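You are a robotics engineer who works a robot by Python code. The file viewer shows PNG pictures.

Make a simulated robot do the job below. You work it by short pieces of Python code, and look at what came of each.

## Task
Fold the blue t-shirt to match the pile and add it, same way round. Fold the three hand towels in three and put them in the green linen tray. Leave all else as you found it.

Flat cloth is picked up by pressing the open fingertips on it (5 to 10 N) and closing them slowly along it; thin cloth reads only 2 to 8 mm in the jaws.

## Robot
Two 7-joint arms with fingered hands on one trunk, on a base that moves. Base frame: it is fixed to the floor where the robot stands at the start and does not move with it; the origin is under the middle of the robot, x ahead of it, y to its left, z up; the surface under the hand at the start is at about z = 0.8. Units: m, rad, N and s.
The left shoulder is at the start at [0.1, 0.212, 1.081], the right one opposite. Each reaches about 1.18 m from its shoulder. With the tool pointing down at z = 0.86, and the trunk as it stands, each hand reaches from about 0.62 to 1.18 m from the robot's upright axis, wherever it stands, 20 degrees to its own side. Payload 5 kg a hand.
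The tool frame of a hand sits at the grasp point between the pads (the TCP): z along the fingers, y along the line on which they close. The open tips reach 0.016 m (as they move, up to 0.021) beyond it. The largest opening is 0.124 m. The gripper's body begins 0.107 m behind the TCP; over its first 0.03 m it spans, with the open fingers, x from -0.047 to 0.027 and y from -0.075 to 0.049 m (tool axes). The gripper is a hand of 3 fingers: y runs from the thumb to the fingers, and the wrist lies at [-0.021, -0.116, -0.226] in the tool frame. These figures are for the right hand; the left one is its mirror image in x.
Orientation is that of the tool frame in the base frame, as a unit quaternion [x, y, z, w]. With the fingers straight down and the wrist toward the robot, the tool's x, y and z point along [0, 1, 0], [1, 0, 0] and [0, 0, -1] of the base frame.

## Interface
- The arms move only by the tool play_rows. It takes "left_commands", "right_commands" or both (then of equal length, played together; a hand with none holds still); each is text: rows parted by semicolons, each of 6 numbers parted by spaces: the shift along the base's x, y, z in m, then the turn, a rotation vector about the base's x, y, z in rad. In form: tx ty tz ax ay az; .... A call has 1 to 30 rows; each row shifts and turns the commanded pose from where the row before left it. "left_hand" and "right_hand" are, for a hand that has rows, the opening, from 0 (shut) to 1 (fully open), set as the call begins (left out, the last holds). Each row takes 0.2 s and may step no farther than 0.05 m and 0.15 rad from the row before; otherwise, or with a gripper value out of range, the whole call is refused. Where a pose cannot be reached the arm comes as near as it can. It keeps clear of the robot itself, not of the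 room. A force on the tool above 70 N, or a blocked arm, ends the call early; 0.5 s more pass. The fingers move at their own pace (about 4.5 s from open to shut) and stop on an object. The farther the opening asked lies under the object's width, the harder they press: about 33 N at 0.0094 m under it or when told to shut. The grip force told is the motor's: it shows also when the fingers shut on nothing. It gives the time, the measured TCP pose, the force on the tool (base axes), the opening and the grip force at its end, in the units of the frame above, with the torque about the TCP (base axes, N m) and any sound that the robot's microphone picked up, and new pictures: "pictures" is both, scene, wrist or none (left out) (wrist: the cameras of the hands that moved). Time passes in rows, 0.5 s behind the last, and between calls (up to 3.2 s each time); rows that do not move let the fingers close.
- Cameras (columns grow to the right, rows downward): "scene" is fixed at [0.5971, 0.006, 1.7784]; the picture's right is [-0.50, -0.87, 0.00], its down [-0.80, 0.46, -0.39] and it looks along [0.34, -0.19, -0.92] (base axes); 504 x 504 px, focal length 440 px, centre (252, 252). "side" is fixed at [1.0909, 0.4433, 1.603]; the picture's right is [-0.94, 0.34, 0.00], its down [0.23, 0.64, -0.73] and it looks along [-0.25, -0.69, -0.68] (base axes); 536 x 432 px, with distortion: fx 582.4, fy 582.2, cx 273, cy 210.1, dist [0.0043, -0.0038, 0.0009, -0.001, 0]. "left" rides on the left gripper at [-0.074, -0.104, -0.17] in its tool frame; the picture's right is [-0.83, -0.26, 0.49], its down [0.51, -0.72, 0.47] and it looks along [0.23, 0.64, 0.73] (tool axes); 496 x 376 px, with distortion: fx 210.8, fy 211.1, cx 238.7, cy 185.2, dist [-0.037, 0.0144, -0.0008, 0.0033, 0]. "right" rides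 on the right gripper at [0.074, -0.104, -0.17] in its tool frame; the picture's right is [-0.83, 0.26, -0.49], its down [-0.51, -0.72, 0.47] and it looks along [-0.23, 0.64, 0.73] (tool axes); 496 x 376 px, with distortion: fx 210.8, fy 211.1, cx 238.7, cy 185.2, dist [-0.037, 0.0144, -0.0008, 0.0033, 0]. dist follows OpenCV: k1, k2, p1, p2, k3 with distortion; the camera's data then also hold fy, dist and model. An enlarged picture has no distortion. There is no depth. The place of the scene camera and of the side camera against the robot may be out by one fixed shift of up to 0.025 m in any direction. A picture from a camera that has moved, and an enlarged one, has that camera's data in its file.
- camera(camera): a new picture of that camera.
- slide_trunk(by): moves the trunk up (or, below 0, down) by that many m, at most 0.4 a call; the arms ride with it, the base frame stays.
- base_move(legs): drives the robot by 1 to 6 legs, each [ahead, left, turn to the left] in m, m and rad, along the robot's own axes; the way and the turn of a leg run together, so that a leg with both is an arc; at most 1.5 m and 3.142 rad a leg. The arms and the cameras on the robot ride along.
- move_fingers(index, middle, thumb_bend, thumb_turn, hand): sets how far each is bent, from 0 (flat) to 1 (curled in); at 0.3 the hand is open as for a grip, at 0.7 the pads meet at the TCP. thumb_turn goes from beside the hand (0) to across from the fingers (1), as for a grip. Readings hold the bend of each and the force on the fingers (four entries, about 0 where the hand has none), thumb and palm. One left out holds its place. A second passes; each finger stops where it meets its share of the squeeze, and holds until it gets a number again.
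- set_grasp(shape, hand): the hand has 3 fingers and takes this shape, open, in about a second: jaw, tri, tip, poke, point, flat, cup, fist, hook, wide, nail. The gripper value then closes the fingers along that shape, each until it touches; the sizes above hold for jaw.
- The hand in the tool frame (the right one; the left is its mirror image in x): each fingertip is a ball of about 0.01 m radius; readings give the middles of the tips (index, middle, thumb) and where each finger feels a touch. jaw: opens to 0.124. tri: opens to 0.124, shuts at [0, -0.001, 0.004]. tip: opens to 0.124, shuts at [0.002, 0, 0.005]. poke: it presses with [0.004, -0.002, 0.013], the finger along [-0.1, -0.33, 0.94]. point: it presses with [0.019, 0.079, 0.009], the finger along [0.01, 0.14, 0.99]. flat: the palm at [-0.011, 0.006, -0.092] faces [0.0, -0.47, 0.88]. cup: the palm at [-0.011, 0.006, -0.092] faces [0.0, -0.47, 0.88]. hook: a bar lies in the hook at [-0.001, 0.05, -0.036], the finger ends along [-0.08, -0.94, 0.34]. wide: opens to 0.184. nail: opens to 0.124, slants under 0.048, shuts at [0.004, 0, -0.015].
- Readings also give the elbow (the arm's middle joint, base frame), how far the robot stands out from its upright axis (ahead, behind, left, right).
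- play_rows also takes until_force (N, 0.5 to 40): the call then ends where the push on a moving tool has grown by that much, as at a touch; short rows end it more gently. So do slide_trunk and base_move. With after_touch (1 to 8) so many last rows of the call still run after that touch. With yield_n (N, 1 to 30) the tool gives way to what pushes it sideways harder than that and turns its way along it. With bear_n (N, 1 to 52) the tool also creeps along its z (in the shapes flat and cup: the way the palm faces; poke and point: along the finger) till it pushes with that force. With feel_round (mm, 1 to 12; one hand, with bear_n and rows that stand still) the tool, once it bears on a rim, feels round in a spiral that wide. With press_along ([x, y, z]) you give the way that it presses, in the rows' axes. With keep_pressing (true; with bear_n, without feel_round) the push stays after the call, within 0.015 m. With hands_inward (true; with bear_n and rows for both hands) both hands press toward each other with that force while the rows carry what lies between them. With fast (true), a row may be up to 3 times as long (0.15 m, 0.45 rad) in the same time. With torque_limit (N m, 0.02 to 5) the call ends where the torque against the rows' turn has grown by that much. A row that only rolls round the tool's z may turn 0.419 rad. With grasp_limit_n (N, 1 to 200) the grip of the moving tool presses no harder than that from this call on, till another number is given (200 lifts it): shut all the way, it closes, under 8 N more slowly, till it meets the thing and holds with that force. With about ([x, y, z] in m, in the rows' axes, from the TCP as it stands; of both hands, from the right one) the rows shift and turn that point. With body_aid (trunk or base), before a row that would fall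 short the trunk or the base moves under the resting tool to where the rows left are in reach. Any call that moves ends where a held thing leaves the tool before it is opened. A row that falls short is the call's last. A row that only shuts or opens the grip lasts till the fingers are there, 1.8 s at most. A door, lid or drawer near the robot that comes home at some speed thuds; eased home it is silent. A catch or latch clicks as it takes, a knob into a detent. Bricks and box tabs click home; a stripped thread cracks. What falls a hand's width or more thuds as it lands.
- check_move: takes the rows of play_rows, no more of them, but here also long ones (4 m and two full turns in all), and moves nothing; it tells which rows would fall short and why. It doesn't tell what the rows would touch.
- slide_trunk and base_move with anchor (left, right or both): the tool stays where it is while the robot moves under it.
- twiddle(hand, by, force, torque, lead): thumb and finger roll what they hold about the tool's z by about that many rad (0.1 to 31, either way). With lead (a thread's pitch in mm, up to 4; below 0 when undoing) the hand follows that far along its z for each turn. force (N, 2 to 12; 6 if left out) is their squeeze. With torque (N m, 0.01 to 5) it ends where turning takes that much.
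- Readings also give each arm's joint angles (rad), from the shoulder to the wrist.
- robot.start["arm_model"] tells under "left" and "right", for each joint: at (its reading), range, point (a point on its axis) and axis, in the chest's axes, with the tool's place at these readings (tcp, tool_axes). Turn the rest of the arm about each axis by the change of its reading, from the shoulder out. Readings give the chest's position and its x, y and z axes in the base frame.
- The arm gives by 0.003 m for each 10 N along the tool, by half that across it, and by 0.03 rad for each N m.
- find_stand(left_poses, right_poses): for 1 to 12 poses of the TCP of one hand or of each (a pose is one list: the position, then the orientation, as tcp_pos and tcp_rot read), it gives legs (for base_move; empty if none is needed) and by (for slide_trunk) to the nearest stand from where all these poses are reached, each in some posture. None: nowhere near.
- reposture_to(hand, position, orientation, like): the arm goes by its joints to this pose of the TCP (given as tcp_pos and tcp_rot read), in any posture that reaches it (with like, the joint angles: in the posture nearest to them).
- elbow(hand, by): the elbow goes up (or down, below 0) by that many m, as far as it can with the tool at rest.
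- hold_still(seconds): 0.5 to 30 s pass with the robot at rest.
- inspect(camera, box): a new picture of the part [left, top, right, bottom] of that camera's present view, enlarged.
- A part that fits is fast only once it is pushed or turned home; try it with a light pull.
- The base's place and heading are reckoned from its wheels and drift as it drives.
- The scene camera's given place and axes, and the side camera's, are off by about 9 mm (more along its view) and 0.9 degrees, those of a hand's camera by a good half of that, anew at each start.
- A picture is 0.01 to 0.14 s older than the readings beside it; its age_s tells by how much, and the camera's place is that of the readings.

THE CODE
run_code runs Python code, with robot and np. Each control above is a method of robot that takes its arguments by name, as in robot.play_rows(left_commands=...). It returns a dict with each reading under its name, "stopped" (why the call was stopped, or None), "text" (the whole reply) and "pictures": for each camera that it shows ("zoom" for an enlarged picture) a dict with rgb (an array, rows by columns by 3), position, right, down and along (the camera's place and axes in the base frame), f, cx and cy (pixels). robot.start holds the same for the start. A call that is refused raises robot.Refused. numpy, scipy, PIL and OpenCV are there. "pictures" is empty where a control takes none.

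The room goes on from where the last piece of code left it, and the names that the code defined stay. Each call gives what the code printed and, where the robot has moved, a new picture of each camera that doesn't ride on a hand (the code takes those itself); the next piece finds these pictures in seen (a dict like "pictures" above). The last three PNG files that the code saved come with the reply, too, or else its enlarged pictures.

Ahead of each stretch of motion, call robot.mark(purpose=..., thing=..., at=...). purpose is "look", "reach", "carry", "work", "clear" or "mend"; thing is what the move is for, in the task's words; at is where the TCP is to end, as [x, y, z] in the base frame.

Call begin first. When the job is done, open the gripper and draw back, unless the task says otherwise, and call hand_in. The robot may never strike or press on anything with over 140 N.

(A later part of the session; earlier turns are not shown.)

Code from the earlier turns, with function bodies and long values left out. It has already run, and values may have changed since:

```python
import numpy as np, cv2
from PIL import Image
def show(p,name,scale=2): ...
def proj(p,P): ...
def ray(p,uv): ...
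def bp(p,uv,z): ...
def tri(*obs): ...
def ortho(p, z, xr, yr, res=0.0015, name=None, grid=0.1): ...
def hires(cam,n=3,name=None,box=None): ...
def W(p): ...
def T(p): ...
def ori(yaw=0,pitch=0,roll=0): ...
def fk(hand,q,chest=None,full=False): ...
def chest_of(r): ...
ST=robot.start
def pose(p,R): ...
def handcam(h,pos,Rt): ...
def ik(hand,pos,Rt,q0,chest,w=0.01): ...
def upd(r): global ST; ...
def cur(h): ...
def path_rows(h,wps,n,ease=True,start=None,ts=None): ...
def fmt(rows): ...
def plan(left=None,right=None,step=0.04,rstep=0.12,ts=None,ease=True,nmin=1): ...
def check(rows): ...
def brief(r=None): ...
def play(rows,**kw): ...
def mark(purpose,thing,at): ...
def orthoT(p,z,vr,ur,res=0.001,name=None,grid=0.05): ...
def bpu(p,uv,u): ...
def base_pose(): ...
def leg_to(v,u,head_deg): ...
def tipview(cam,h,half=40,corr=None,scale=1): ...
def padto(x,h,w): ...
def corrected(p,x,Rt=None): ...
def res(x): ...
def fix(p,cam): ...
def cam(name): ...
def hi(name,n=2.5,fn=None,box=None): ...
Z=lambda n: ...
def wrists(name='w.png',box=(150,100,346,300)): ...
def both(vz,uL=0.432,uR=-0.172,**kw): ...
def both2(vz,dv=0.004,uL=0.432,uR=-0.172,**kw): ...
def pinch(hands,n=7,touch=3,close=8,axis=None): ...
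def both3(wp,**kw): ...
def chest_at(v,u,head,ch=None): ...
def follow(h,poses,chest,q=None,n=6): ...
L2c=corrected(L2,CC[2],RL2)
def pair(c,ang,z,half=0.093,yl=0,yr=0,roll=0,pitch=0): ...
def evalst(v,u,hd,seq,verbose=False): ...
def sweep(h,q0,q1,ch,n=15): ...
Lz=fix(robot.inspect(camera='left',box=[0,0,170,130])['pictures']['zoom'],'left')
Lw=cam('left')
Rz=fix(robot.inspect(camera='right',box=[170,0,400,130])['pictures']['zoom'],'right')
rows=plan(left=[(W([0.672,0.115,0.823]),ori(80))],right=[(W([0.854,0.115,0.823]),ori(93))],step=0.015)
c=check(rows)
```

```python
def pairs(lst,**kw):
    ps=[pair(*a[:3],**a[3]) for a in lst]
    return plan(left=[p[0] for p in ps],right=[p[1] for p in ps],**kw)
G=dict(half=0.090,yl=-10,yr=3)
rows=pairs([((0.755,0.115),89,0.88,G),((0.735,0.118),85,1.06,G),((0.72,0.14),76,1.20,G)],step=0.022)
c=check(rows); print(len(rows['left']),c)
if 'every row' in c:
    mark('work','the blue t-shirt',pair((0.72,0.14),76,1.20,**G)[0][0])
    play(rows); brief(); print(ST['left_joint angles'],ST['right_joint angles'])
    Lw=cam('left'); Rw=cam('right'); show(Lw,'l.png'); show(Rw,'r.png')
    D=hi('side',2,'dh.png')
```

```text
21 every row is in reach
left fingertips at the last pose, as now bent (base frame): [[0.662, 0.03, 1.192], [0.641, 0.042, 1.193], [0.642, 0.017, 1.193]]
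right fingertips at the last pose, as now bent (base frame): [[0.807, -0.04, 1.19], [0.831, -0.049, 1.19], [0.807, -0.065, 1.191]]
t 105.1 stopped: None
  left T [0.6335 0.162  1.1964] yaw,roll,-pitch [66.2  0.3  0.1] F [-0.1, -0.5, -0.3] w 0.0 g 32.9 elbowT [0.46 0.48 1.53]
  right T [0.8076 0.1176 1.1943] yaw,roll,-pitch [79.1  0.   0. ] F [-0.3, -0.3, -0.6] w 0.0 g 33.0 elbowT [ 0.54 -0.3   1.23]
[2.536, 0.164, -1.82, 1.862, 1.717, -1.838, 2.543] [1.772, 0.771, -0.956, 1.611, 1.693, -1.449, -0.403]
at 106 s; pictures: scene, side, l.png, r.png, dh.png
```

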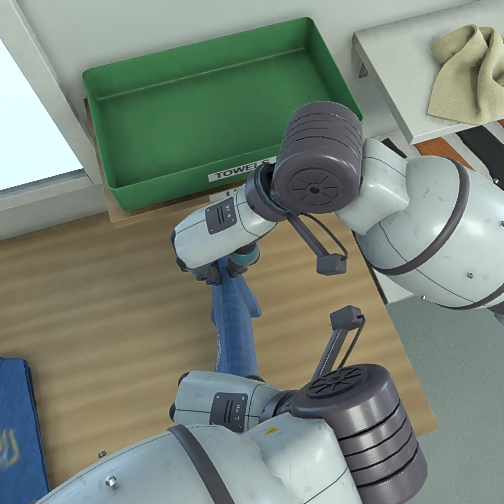

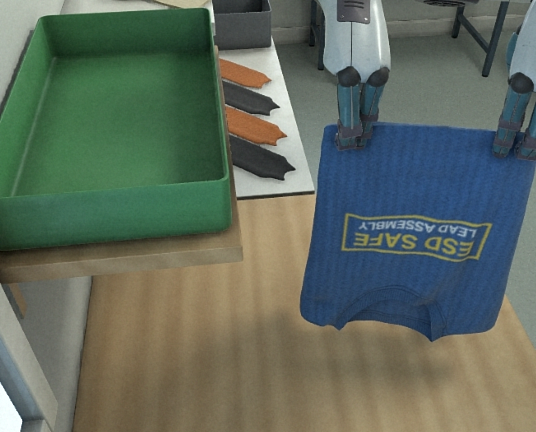

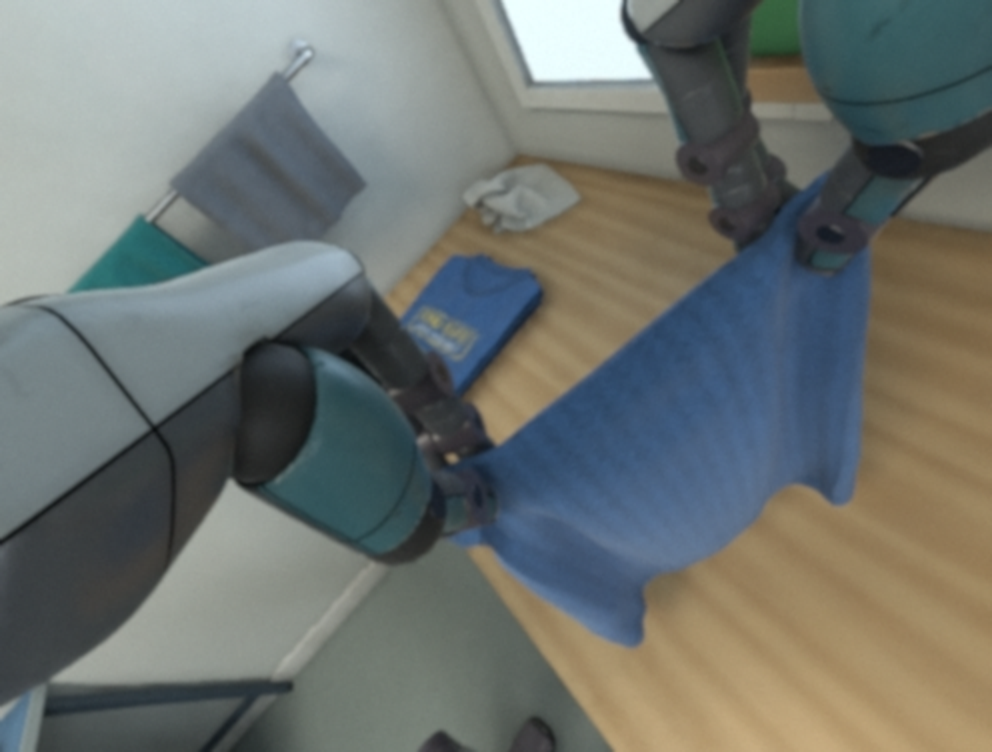

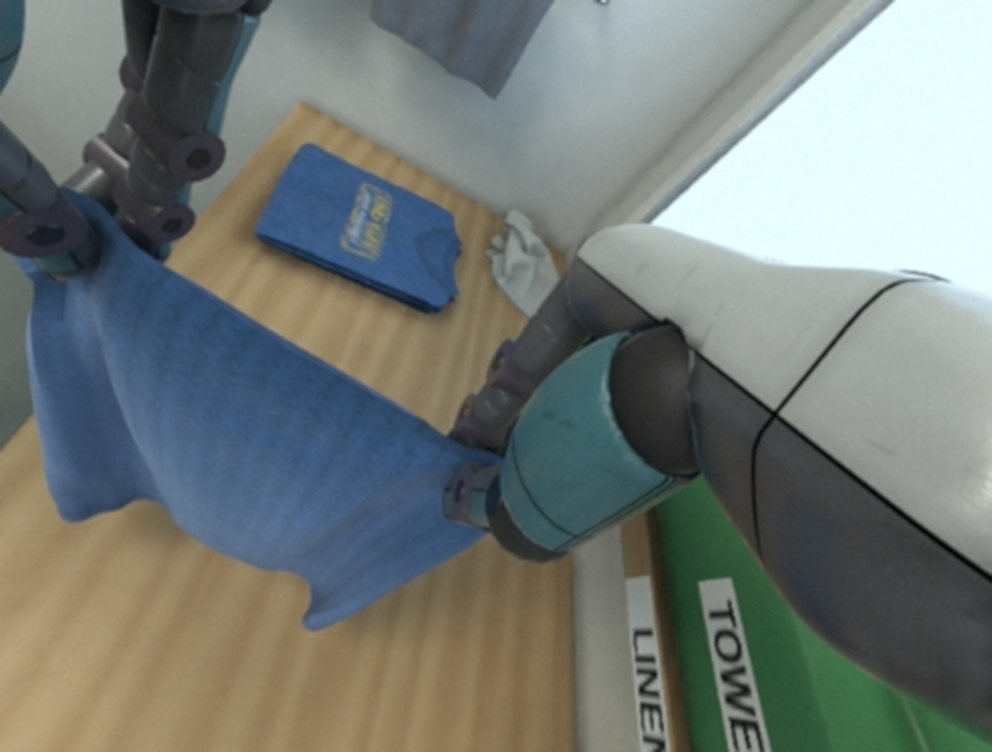

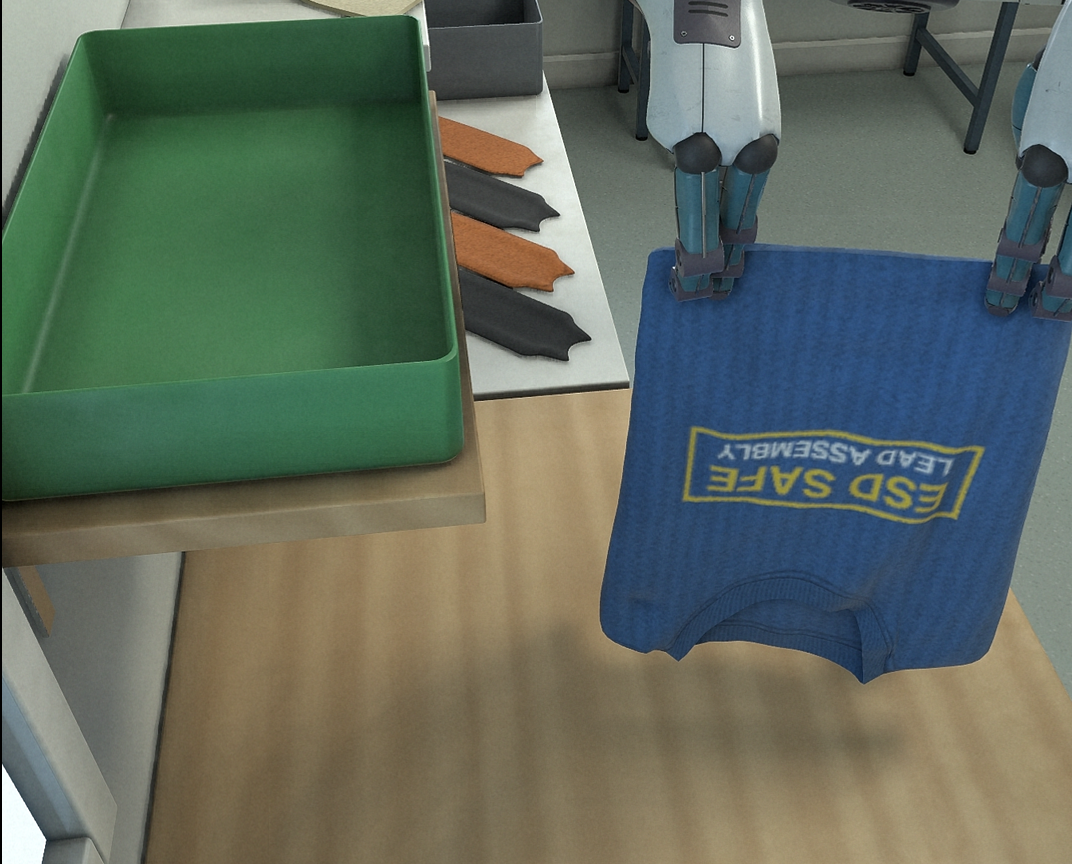

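```python
L5,R5=Lw,Rw
h2=lambda a: np.array(a)/2
c0=(cur('left')[0]+cur('right')[0])/2; nrm=W([np.cos(np.radians(76)),np.sin(np.radians(76)),0]); lat=W([-np.sin(np.radians(76)),np.cos(np.radians(76)),0])
def rel(X): d=X-c0; return np.array([d@nrm,d@lat,d[2]]).round(3)
for a,b in(((637,644),(68,520)),((846,503),(313,628))):
    X,e=tri((L5,h2(a)),(R5,h2(b))); print('hem corner',rel(X),e)
for uv in((678,660),(864,683),(605,635),(985,660),(650,250)):
    o,d=ray(D,uv)
    print(uv,[rel(o+d*((c0+k*nrm-o)@nrm)/(d@nrm)).tolist() for k in(0,0.02)])
X,e=tri((L5,h2((366,185))),(R5,h2((495,98)))); print('grey low far',T(X),e)
X,e=tri((L5,h2((305,50))),(L2c,h2((100,65)))); print('rail end',T(X),e)
X,e=tri((L5,h2((277,73))),(L2c,h2((25,97)))); print('grey top far',T(X),e)
print([bpu(L5,h2(b),0.905).round(3).tolist() for b in((172,183),(140,215),(70,290))])
for a,b in(((543,288),(437,312)),((452,256),(455,215))):
    X,e=tri((L5,h2(a)),(R5,h2(b))); print('pile',T(X),e)
print([T(bp(R5,h2(b),0.837)).round(3).tolist() for b in((257,230),(303,143),(437,309),(455,215))])
```

```text
hem corner [-0.072  0.12  -0.307] [0.0029, 0.0029]
hem corner [-0.063 -0.114 -0.355] [0.0002, 0.0002]
(678, 660) [[-0.0, -0.074, -0.38], [0.02, -0.076, -0.353]]
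(864, 683) [[-0.0, 0.074, -0.388], [0.02, 0.066, -0.36]]
(605, 635) [[-0.0, -0.134, -0.356], [0.02, -0.133, -0.329]]
(985, 660) [[-0.0, 0.156, -0.345], [0.02, 0.146, -0.319]]
(650, 250) [[-0.0, -0.123, 0.008], [0.02, -0.123, 0.022]]
grey low far [0.8278 0.8633 1.0585] [0.0043, 0.0043]
rail end [0.9065 0.8984 1.254 ] [0.004, 0.004]
grey top far [0.8421 0.8832 1.2638] [0.0019, 0.0019]
[[0.599, 0.905, 1.266], [0.528, 0.905, 1.268], [0.368, 0.905, 1.27]]
pile [0.8687 0.5118 0.8666] [0.0005, 0.0005]
pile [0.8952 0.9578 0.743 ] [0.0047, 0.0047]
[[0.571, 0.539, 0.837], [0.553, 0.792, 0.837], [0.876, 0.546, 0.837], [0.87, 0.824, 0.837]]
at 106 s; pictures: none, as the robot has not moved
```

```python
def g(pitch=0,roll=0,half=0.090): return dict(half=half,yl=-10,yr=3,pitch=pitch,roll=roll)
carry=[((0.75,0.35),45,1.22,g(5,3)),((0.86,0.60),14,1.225,g(12,7)),((0.925,0.688),3.5,1.215,g(15,8))]
lay=[((0.915,0.687),3.5,1.17,g(15,8)),((0.82,0.682),3.5,1.13,g(18,8)),((0.70,0.674),3.5,1.0,g(22,8)),((0.595,0.668),3.5,0.875,g(28,8))]
rows=pairs(carry,step=0.035); print(len(rows['left']),check(rows))
print(check(pairs(carry+lay,step=0.04)))
```

```text
23 every row is in reach
left fingertips at the last pose, as now bent (base frame): [[1.059, 0.568, 1.21], [1.064, 0.591, 1.214], [1.041, 0.583, 1.207]]
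right fingertips at the last pose, as now bent (base frame): [[1.037, 0.408, 1.213], [1.037, 0.389, 1.21], [1.014, 0.401, 1.207]]
every row is in reach
left fingertips at the last pose, as now bent (base frame): [[0.732, 0.614, 0.872], [0.737, 0.637, 0.875], [0.716, 0.629, 0.863]]
right fingertips at the last pose, as now bent (base frame): [[0.711, 0.454, 0.874], [0.71, 0.435, 0.871], [0.689, 0.449, 0.863]]
at 106 s; pictures: scene, side
```

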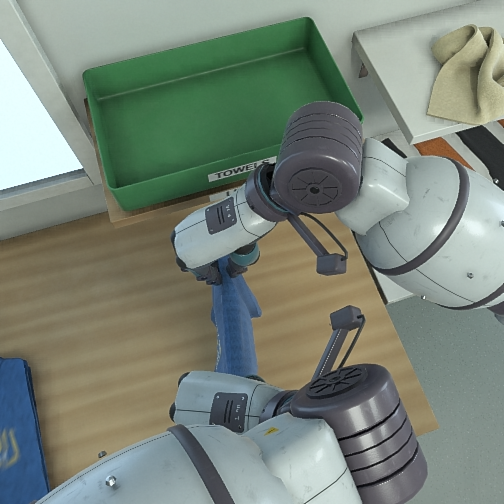

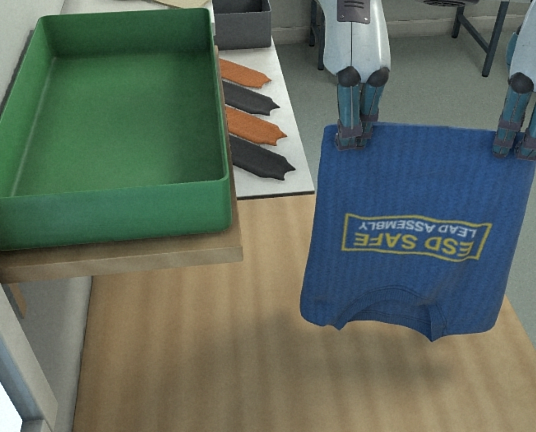

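```python
def armpts(h,r=None):
    r=r or ST; p,Rm,pt=fk(h,np.array(r[h+'_joint angles']),chest_of(r),True); e,w=pt[3],pt[5]
    return {'elbow':T(e).round(3),'bulge':T(w+(e-w)*0.38).round(3),'wrist':T(w).round(3)}
mark('carry','the blue t-shirt',pair(*carry[-1][:3],**carry[-1][3])[0][0])
a={h:x[:15] for h,x in rows.items()}; b={h:x[15:] for h,x in rows.items()}
play(a); ap=armpts('left'); print(ap)
if ap['elbow'][1]<0.80 or ap['elbow'][2]>1.42:
    play(b); print(armpts('left'))
brief()
Lw=cam('left'); Rw=cam('right'); show(Lw,'l.png'); show(Rw,'r.png')
```

```text
{'elbow': array([0.244, 0.785, 1.433]), 'bulge': array([0.482, 0.648, 1.429]), 'wrist': array([0.628, 0.564, 1.426])}
{'elbow': array([0.307, 0.77 , 1.376]), 'bulge': array([0.581, 0.785, 1.393]), 'wrist': array([0.749, 0.794, 1.403])}
t 113.6 stopped: None
  left T [0.9188 0.7779 1.215 ] yaw,roll,-pitch [ -6.6   7.8 -15. ] F [-0.6, -0.5, -0.3] w 0.0 g 32.9 elbowT [0.31 0.77 1.38]
  right T [0.9303 0.5982 1.2155] yaw,roll,-pitch [  6.6   8.1 -15.1] F [-0.5, 0.2, -0.6] w 0.0 g 32.6 elbowT [0.57 0.14 1.34]
at 114 s; pictures: scene, side, l.png, r.png
```

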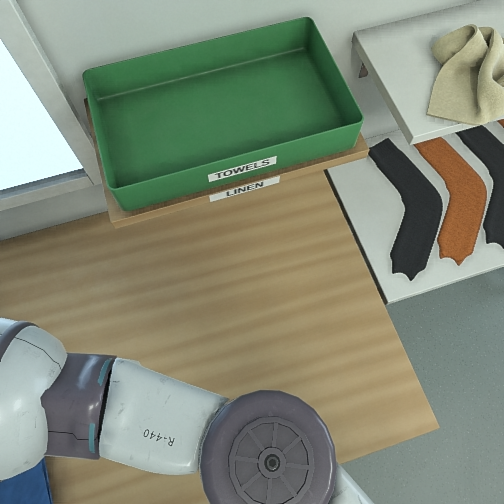

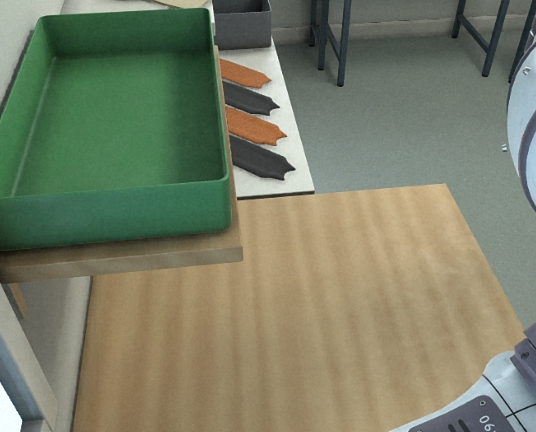

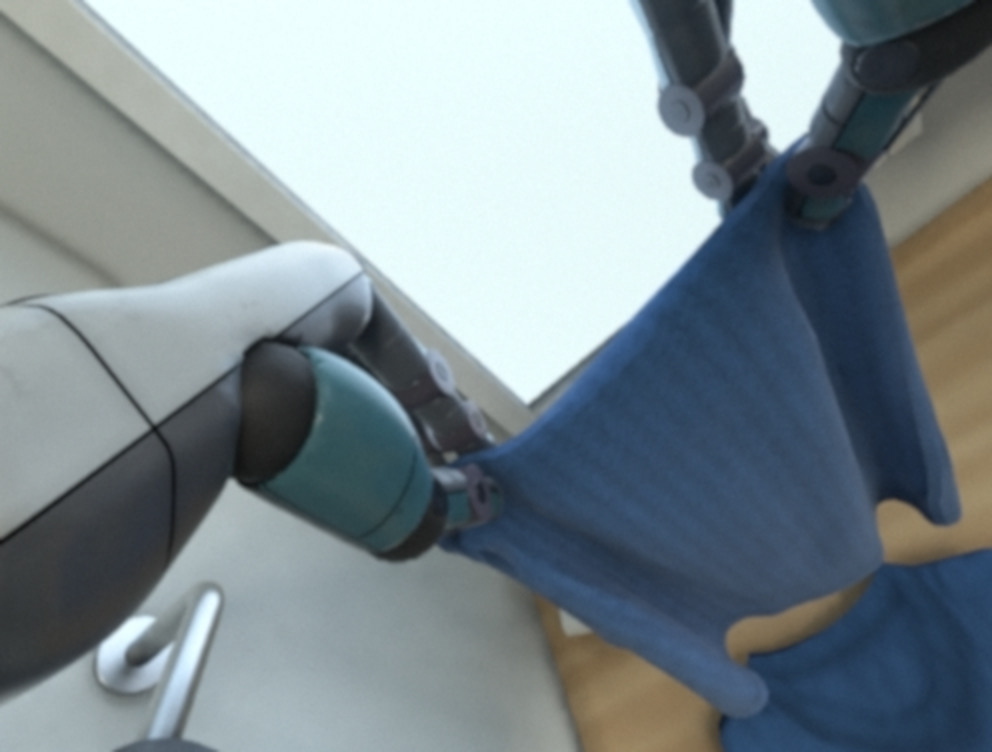

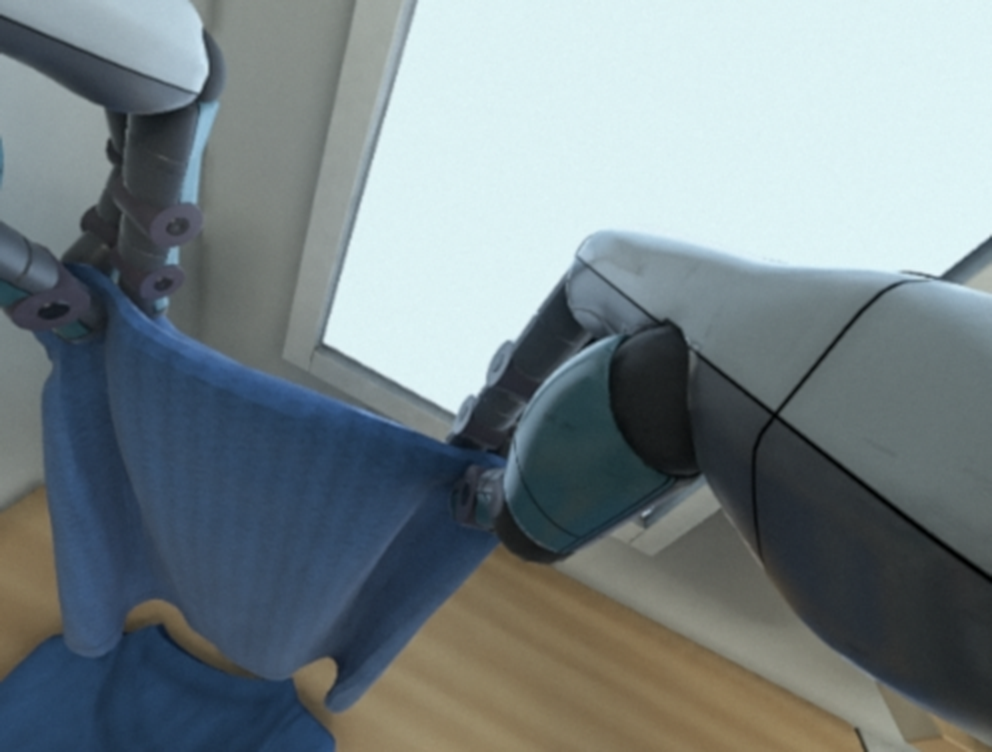

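```python
L6,R6=Lw,Rw
for nm,a,b in(('left corner',(748,714),(88,657)),('right corner',(948,523),(337,711)),('notch L',(735,620),(150,600)),('notch R',(890,499),(325,657)),('mid',(880,568),(270,680)),('pile collar L',(750,655),(162,624)),('pile collar R',(885,563),(295,680))):
    X,e=tri((L6,h2(a)),(R6,h2(b))); print(nm,T(X),e)
print(T(bp(L6,h2((720,722)),0.837)),T(bp(R6,h2((55,634)),0.837)),T(bp(R6,h2((335,745)),0.837)),T(bp(R6,h2((162,624)),0.837)))
print('rail end',bpu(L6,h2((210,590)),0.895))
```

```text
left corner [0.871  0.7969 0.8293] [0.0023, 0.0023]
right corner [0.8999 0.5786 0.8812] [0.0019, 0.0019]
notch L [0.8794 0.7388 1.0004] [0.0006, 0.0006]
notch R [0.8999 0.6137 0.9791] [0.001, 0.001]
mid [0.8868 0.6431 0.9245] [0.0001, 0.0001]
pile collar L [0.9181 0.7714 0.795 ] [0.0017, 0.0017]
pile collar R [0.9194 0.6227 0.8188] [0.0015, 0.0015]
[0.8757 0.8214 0.837 ] [0.8718 0.8293 0.837 ] [0.8854 0.5623 0.837 ] [0.9098 0.7617 0.837 ]
rail end [0.903 0.895 1.266]
at 114 s; pictures: none, as the robot has not moved
```

```python
lay1=[((0.918,0.687),3.5,1.185,g(16,8)),((0.83,0.682),3.5,1.148,g(18,8)),((0.78,0.679),3.5,1.10,g(20,8))]
rows=pairs(lay1,step=0.018); c=check(rows); print(len(rows['left']),c)
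if 'every row' in c:
    mark('carry','the blue t-shirt',pair((0.598,0.668),3.5,0.875,**g(28,8))[0][0])
    play(rows); brief(); print(armpts('left'))
    Lw=cam('left'); Rw=cam('right'); show(Lw,'l.png'); show(Rw,'r.png')
```

```text
15 every row is in reach
left fingertips at the last pose, as now bent (base frame): [[0.917, 0.587, 1.095], [0.92, 0.611, 1.099], [0.9, 0.6, 1.091]]
right fingertips at the last pose, as now bent (base frame): [[0.893, 0.428, 1.098], [0.896, 0.409, 1.094], [0.872, 0.418, 1.091]]
t 118.6 stopped: None
  left T [0.7743 0.7689 1.1007] yaw,roll,-pitch [ -6.4   8.  -19.9] F [-0.2, -0.7, 0.3] w 0.0 g 32.9 elbowT [0.15 0.84 1.32]
  right T [0.7857 0.5888 1.1   ] yaw,roll,-pitch [  6.5   8.  -19.9] F [-0.2, -0.3, -0.3] w 0.0 g 33.0 elbowT [0.6  0.08 1.28]
{'elbow': array([0.152, 0.838, 1.324]), 'bulge': array([0.423, 0.806, 1.293]), 'wrist': array([0.589, 0.787, 1.275])}
at 119 s; pictures: scene, side, l.png, r.png
```

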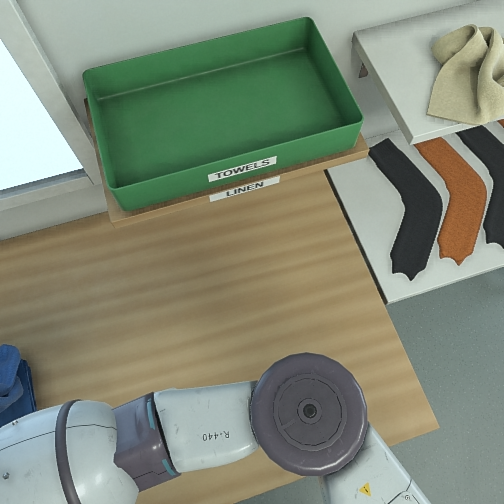

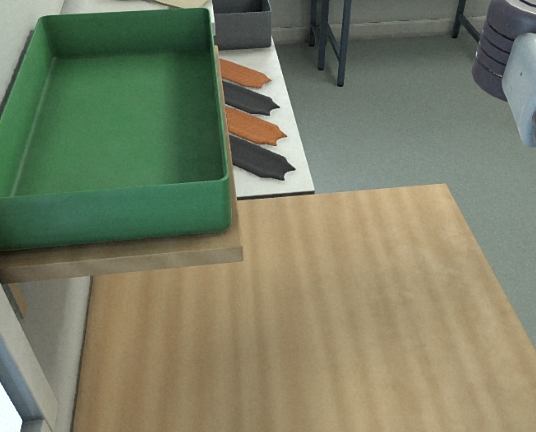

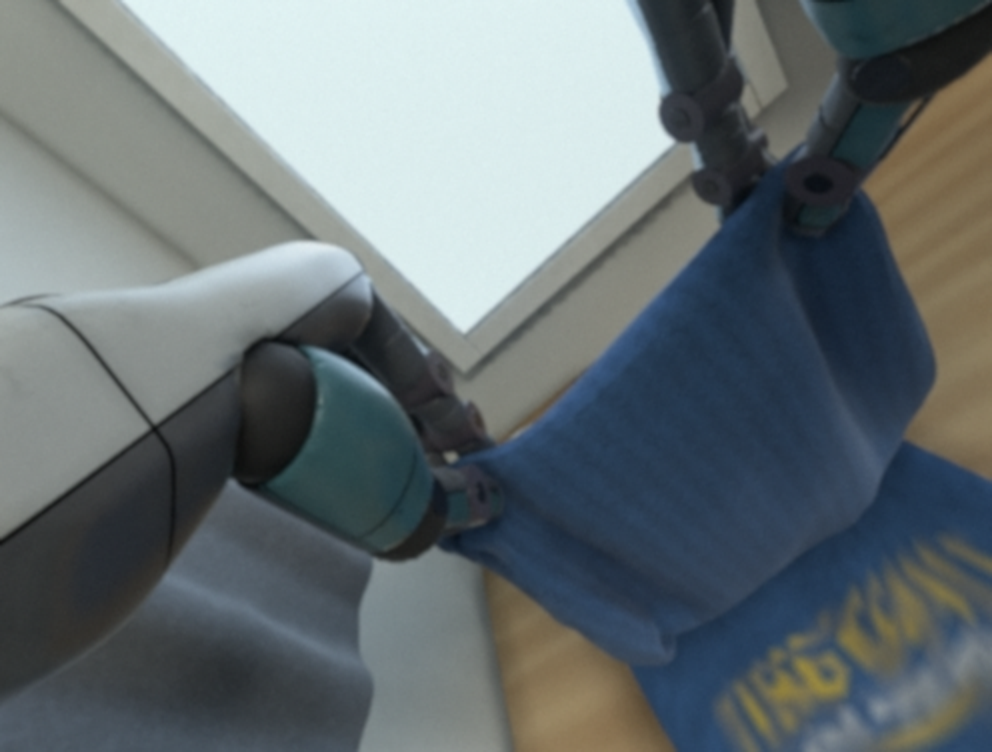

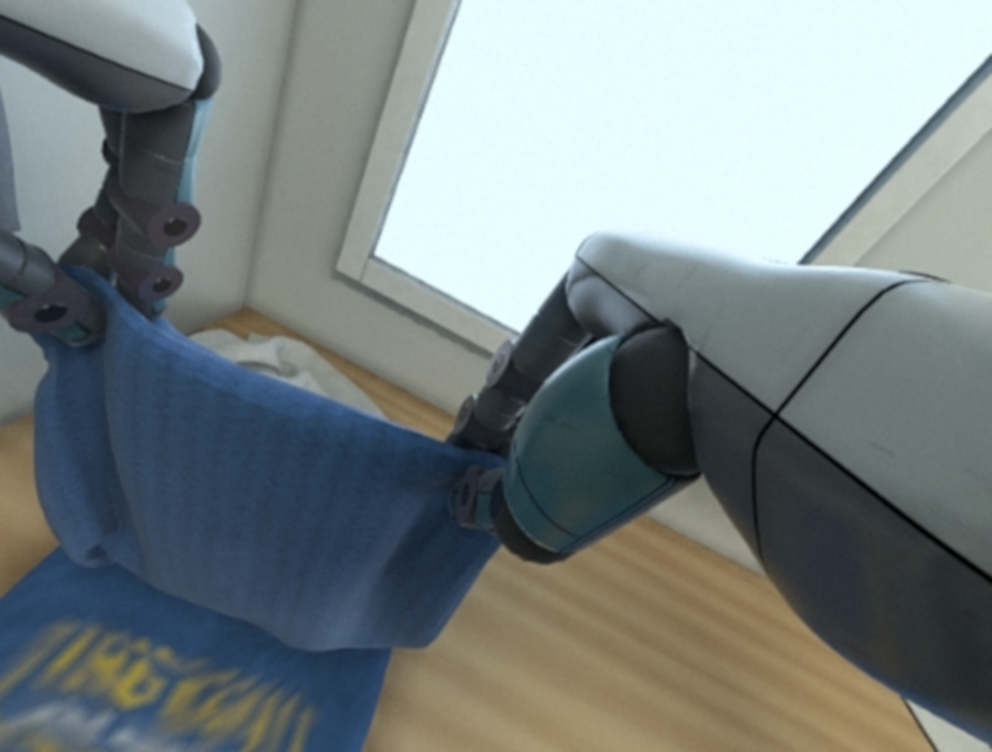

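```python
mark('carry','the blue t-shirt',pair((0.598,0.668),3.5,0.875,**g(28,8))[0][0])
r=upd(robot.base_move(legs=[leg_to(0.034,0.06,21)],anchor='both')); brief(); print(base_pose(),armpts('left'))
lay2=[((0.72,0.675),3.5,1.03,g(22,8)),((0.655,0.671),3.5,0.945,g(25,7)),((0.598,0.668),3.5,0.878,g(28,5))]
rows=pairs(lay2,step=0.018); c=check(rows); print(len(rows['left']),c)
Lw=cam('left'); Rw=cam('right'); Image.fromarray(np.hstack([Lw['rgb'],Rw['rgb']])).resize((1488,564),Image.LANCZOS).save('w.png')
```

```text
t 122.0 stopped: None
  left T [0.7745 0.7686 1.1002] yaw,roll,-pitch [ -6.5   8.  -20.3] F [0.2, -0.7, 0.1] w 0.0 g 33.3 elbowT [0.15 0.74 1.33]
  right T [0.7851 0.5886 1.0996] yaw,roll,-pitch [  6.4   8.2 -19.8] F [-0.2, -0.1, -0.4] w 0.0 g 33.0 elbowT [0.61 0.08 1.28]
(array([0.0358, 0.062 ]), np.float64(20.652733163067005)) {'elbow': array([0.151, 0.738, 1.325]), 'bulge': array([0.422, 0.769, 1.293]), 'wrist': array([0.588, 0.787, 1.273])}
19 every row is in reach
left fingertips at the last pose, as now bent (base frame): [[0.737, 0.612, 0.874], [0.74, 0.636, 0.876], [0.72, 0.624, 0.867]]
right fingertips at the last pose, as now bent (base frame): [[0.713, 0.453, 0.876], [0.716, 0.434, 0.874], [0.693, 0.443, 0.867]]
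at 122 s; pictures: scene, side, w.png
```

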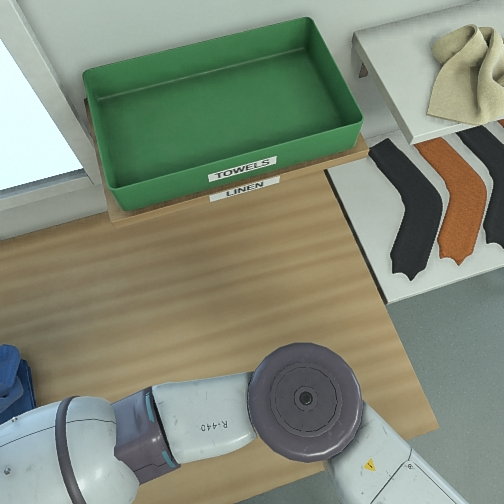

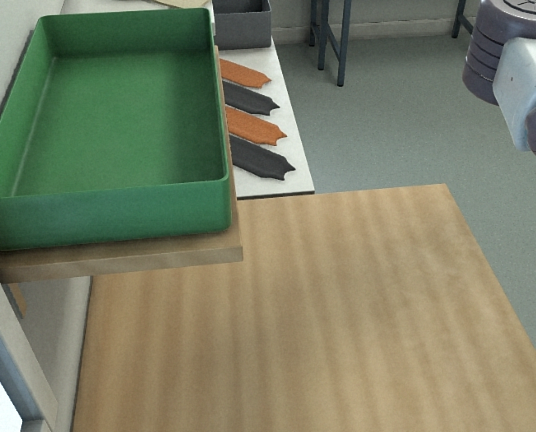

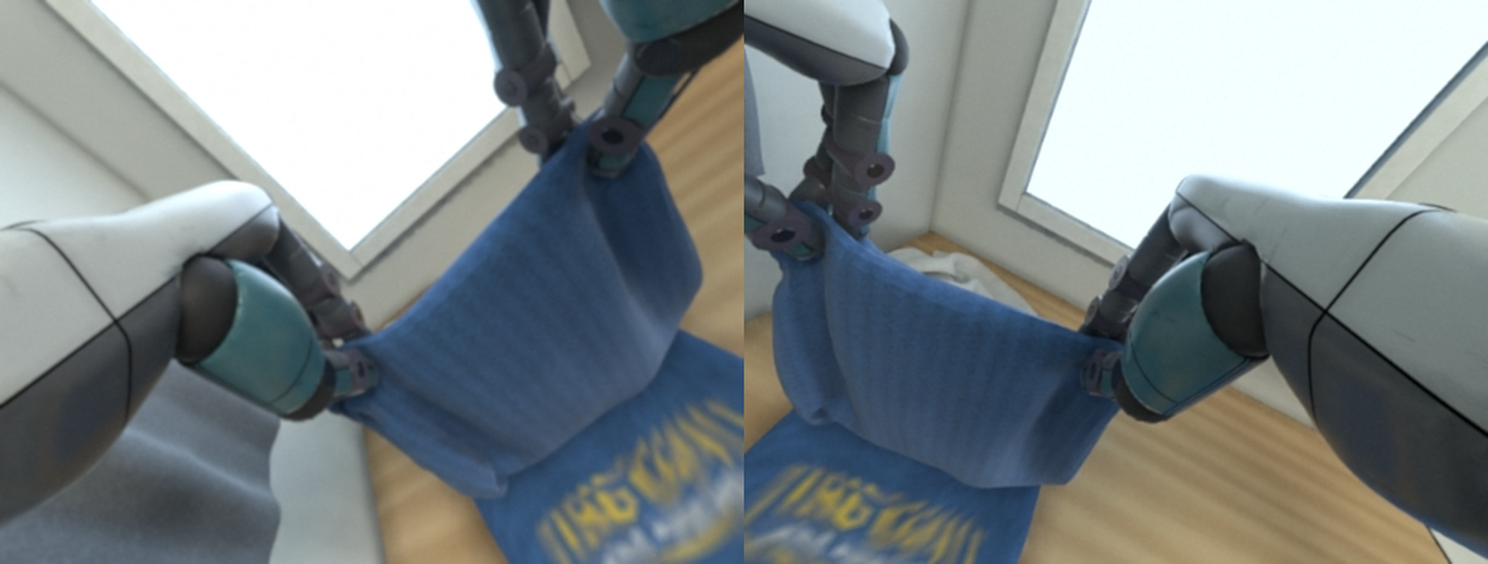

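```python
play(rows); brief(); print(armpts('left'))
Lw=cam('left'); Rw=cam('right'); show(Lw,'l.png'); show(Rw,'r.png')
a=orthoT(Lw,0.86,(0.5,1.0),(0.45,0.95)); b=orthoT(Rw,0.86,(0.5,1.0),(0.45,0.95)); Image.fromarray(np.hstack([a,b])).save('o1.png')
```

```text
t 126.8 stopped: None
  left T [0.5922 0.7577 0.8781] yaw,roll,-pitch [ -6.3   5.2 -27.8] F [-0.1, -0.7, 0.9] w 0.0 g 32.7 elbowT [-0.02  0.75  1.19]
  right T [0.6033 0.5777 0.8781] yaw,roll,-pitch [  6.8   5.1 -27.9] F [-0.1, -0.5, 0.3] w 0.0 g 33.1 elbowT [0.53 0.1  1.06]
{'elbow': array([-0.021,  0.748,  1.192]), 'bulge': array([0.232, 0.773, 1.089]), 'wrist': array([0.387, 0.788, 1.025])}
at 127 s; pictures: scene, side, l.png, r.png, o1.png
```

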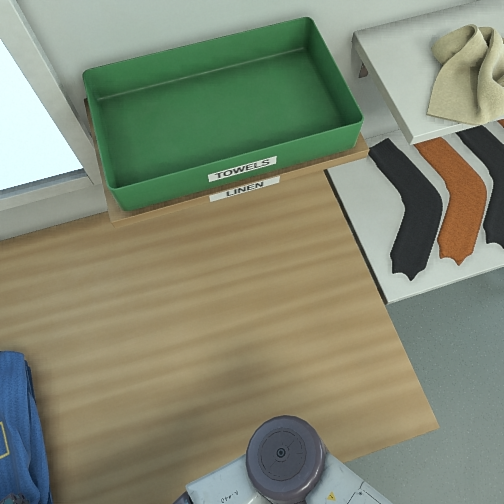

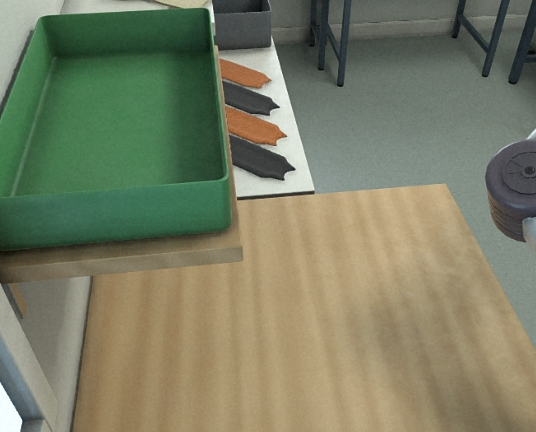

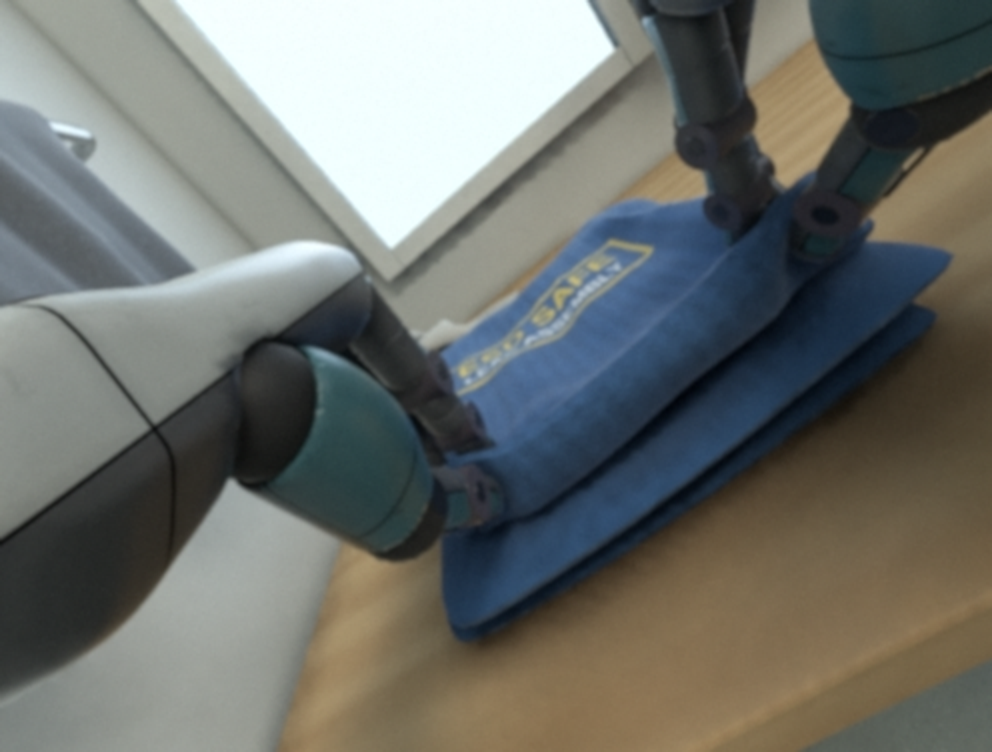

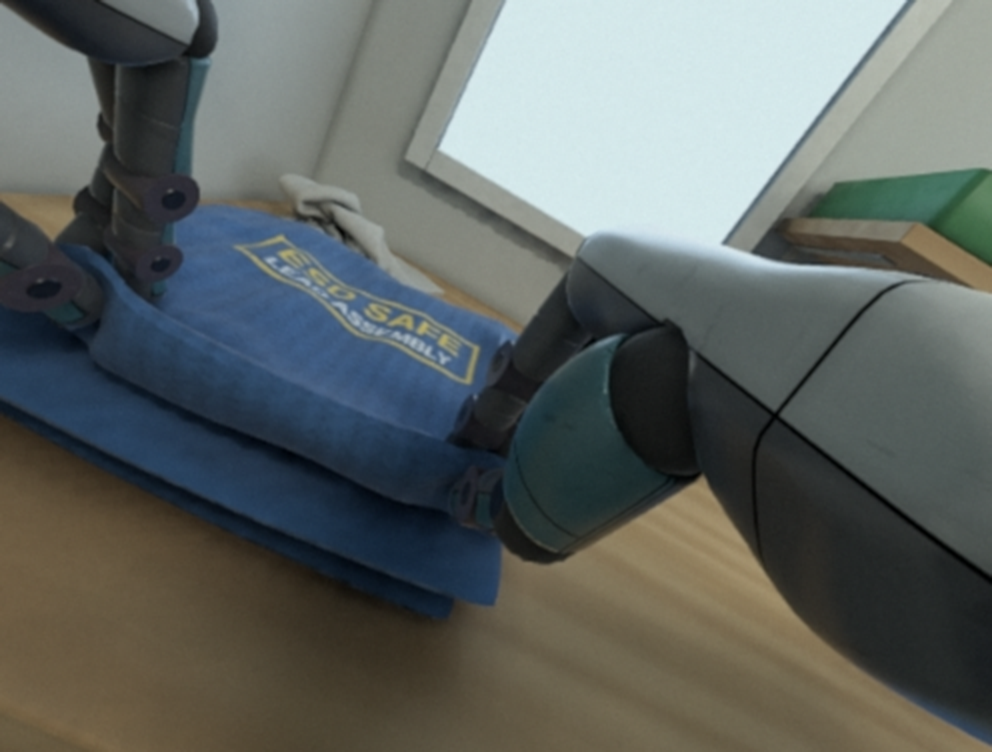

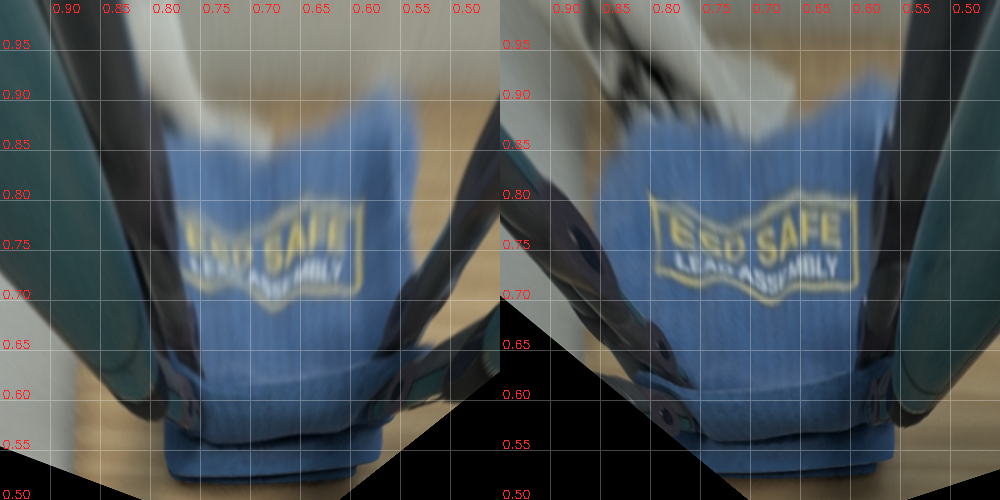

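```python
Sz=fix(robot.inspect(camera='scene',box=[0,330,170,504])['pictures']['zoom'],'scene'); show(Sz,'z1.png',2)
for nm,a,b in(('pile NR',(952,255),(497,603)),('print TR',(610,240),(478,348)),('print BR',(654,249),(472,383)),('print TL',(455,365),(283,236))):
    X,e=tri((Lw,h2(a)),(Rw,h2(b))); print(nm,T(X),e)
print('pile NL',T(bp(Lw,h2((455,628)),0.832)))
for uv in((520,520),(620,452),(770,325)): print('fold base',T(bp(Lw,h2(uv),0.842)))
```

```text
pile NR [0.574  0.5403 0.8294] [0.0008, 0.0008]
print TR [0.7706 0.5954 0.8677] [0.0013, 0.0013]
print BR [0.7119 0.5902 0.8609] [0.0021, 0.0021]
print TL [0.6979 0.7481 0.8916] [0.0036, 0.0036]
pile NL [0.5561 0.8022 0.832 ]
fold base [0.5798 0.7512 0.842 ]
fold base [0.5785 0.6936 0.842 ]
fold base [0.5898 0.6058 0.842 ]
at 130 s; pictures: z1.png
```

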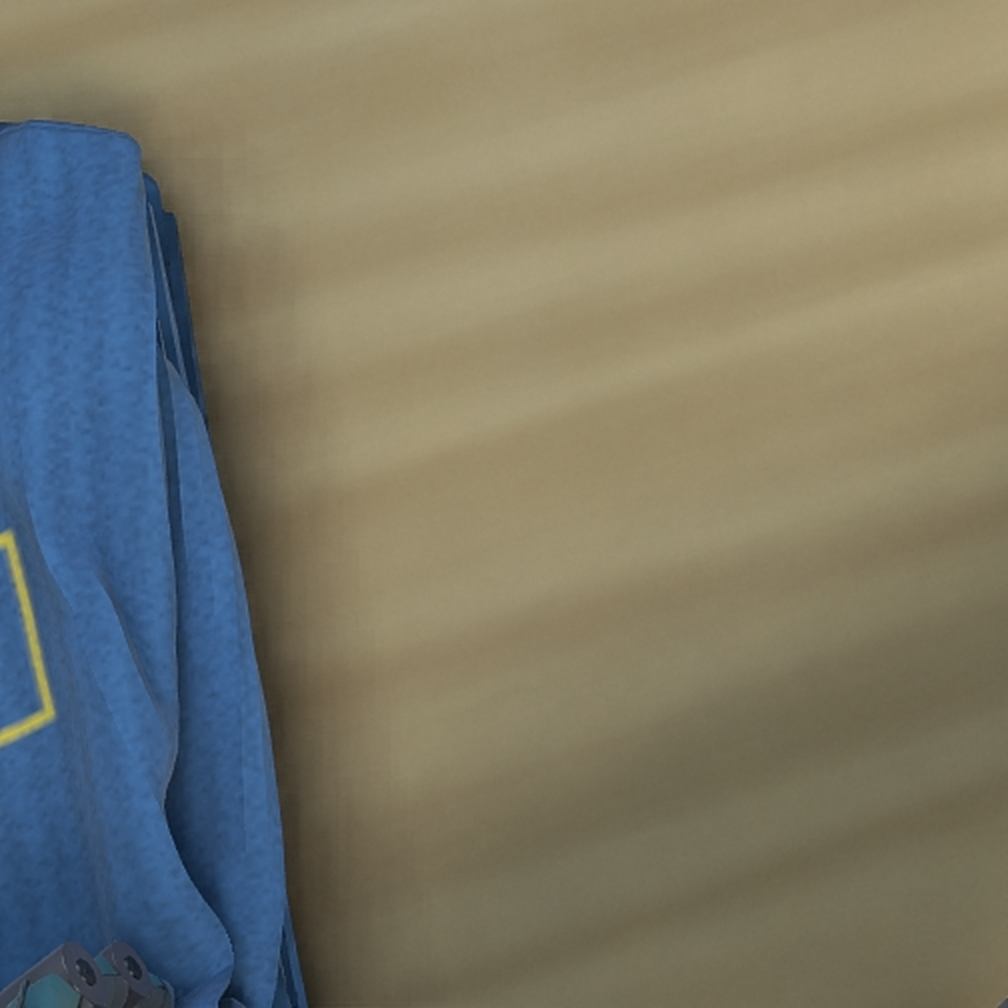

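```python
rows=pairs([((0.586,0.667),3.5,0.868,g(32,3,0.091))],step=0.006)
play(rows)
mark('clear','the blue t-shirt',pair((0.55,0.62),3.5,1.0,**g(15,3))[0][0])
ax=-np.array(ori(3.5,32,3).apply([0,0,1]))
rr=np.array([[0]*6]*4+[list(ax*0.008)+[0,0,0],list(ax*0.014)+[0,0,0],list(ax*0.02)+[0,0,0]],float)
play({'left':rr,'right':rr},left_hand=0.35,right_hand=0.35)
rows=plan(left=[(W([0.56,0.74,0.95]),ori(-6,22,3)),(W([0.60,0.73,1.03]),ori(0,5,4))],right=[(W([0.57,0.56,0.95]),ori(8,22,3)),(W([0.62,0.46,1.05]),ori(25,5,0))],step=0.035)
c=check(rows); print(c)
play(rows); brief(); print(armpts('left'))
Lw=cam('left'); Rw=cam('right'); show(Lw,'l.png'); show(Rw,'r.png')
a=orthoT(Lw,0.86,(0.5,1.0),(0.45,0.95)); b=orthoT(Rw,0.86,(0.5,1.0),(0.45,0.95)); Image.fromarray(np.hstack([a,b])).save('o1.png')
```

```text
every row is in reach
left fingertips at the last pose, as now bent (base frame): [[0.765, 0.58, 1.027], [0.769, 0.604, 1.03], [0.703, 0.601, 1.024]]
right fingertips at the last pose, as now bent (base frame): [[0.729, 0.342, 1.047], [0.735, 0.317, 1.047], [0.669, 0.318, 1.042]]
t 140.8 stopped: None
  left T [0.6005 0.7306 1.0287] yaw,roll,-pitch [ 0.3  4.2 -5. ] F [-0.3, -0.4, 0.3] w 0.0452 g 0.2 elbowT [0.02 0.76 1.24]
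  right T [0.6206 0.4601 1.0498] yaw,roll,-pitch [25.5 -0.4 -5.1] F [-0.3, -0.3, -0.1] w 0.0441 g 0.0 elbowT [ 0.62 -0.03  1.14]
{'elbow': array([0.023, 0.757, 1.237]), 'bulge': array([0.297, 0.744, 1.242]), 'wrist': array([0.465, 0.735, 1.245])}
at 141 s; pictures: scene, side, l.png, r.png, o1.png
```

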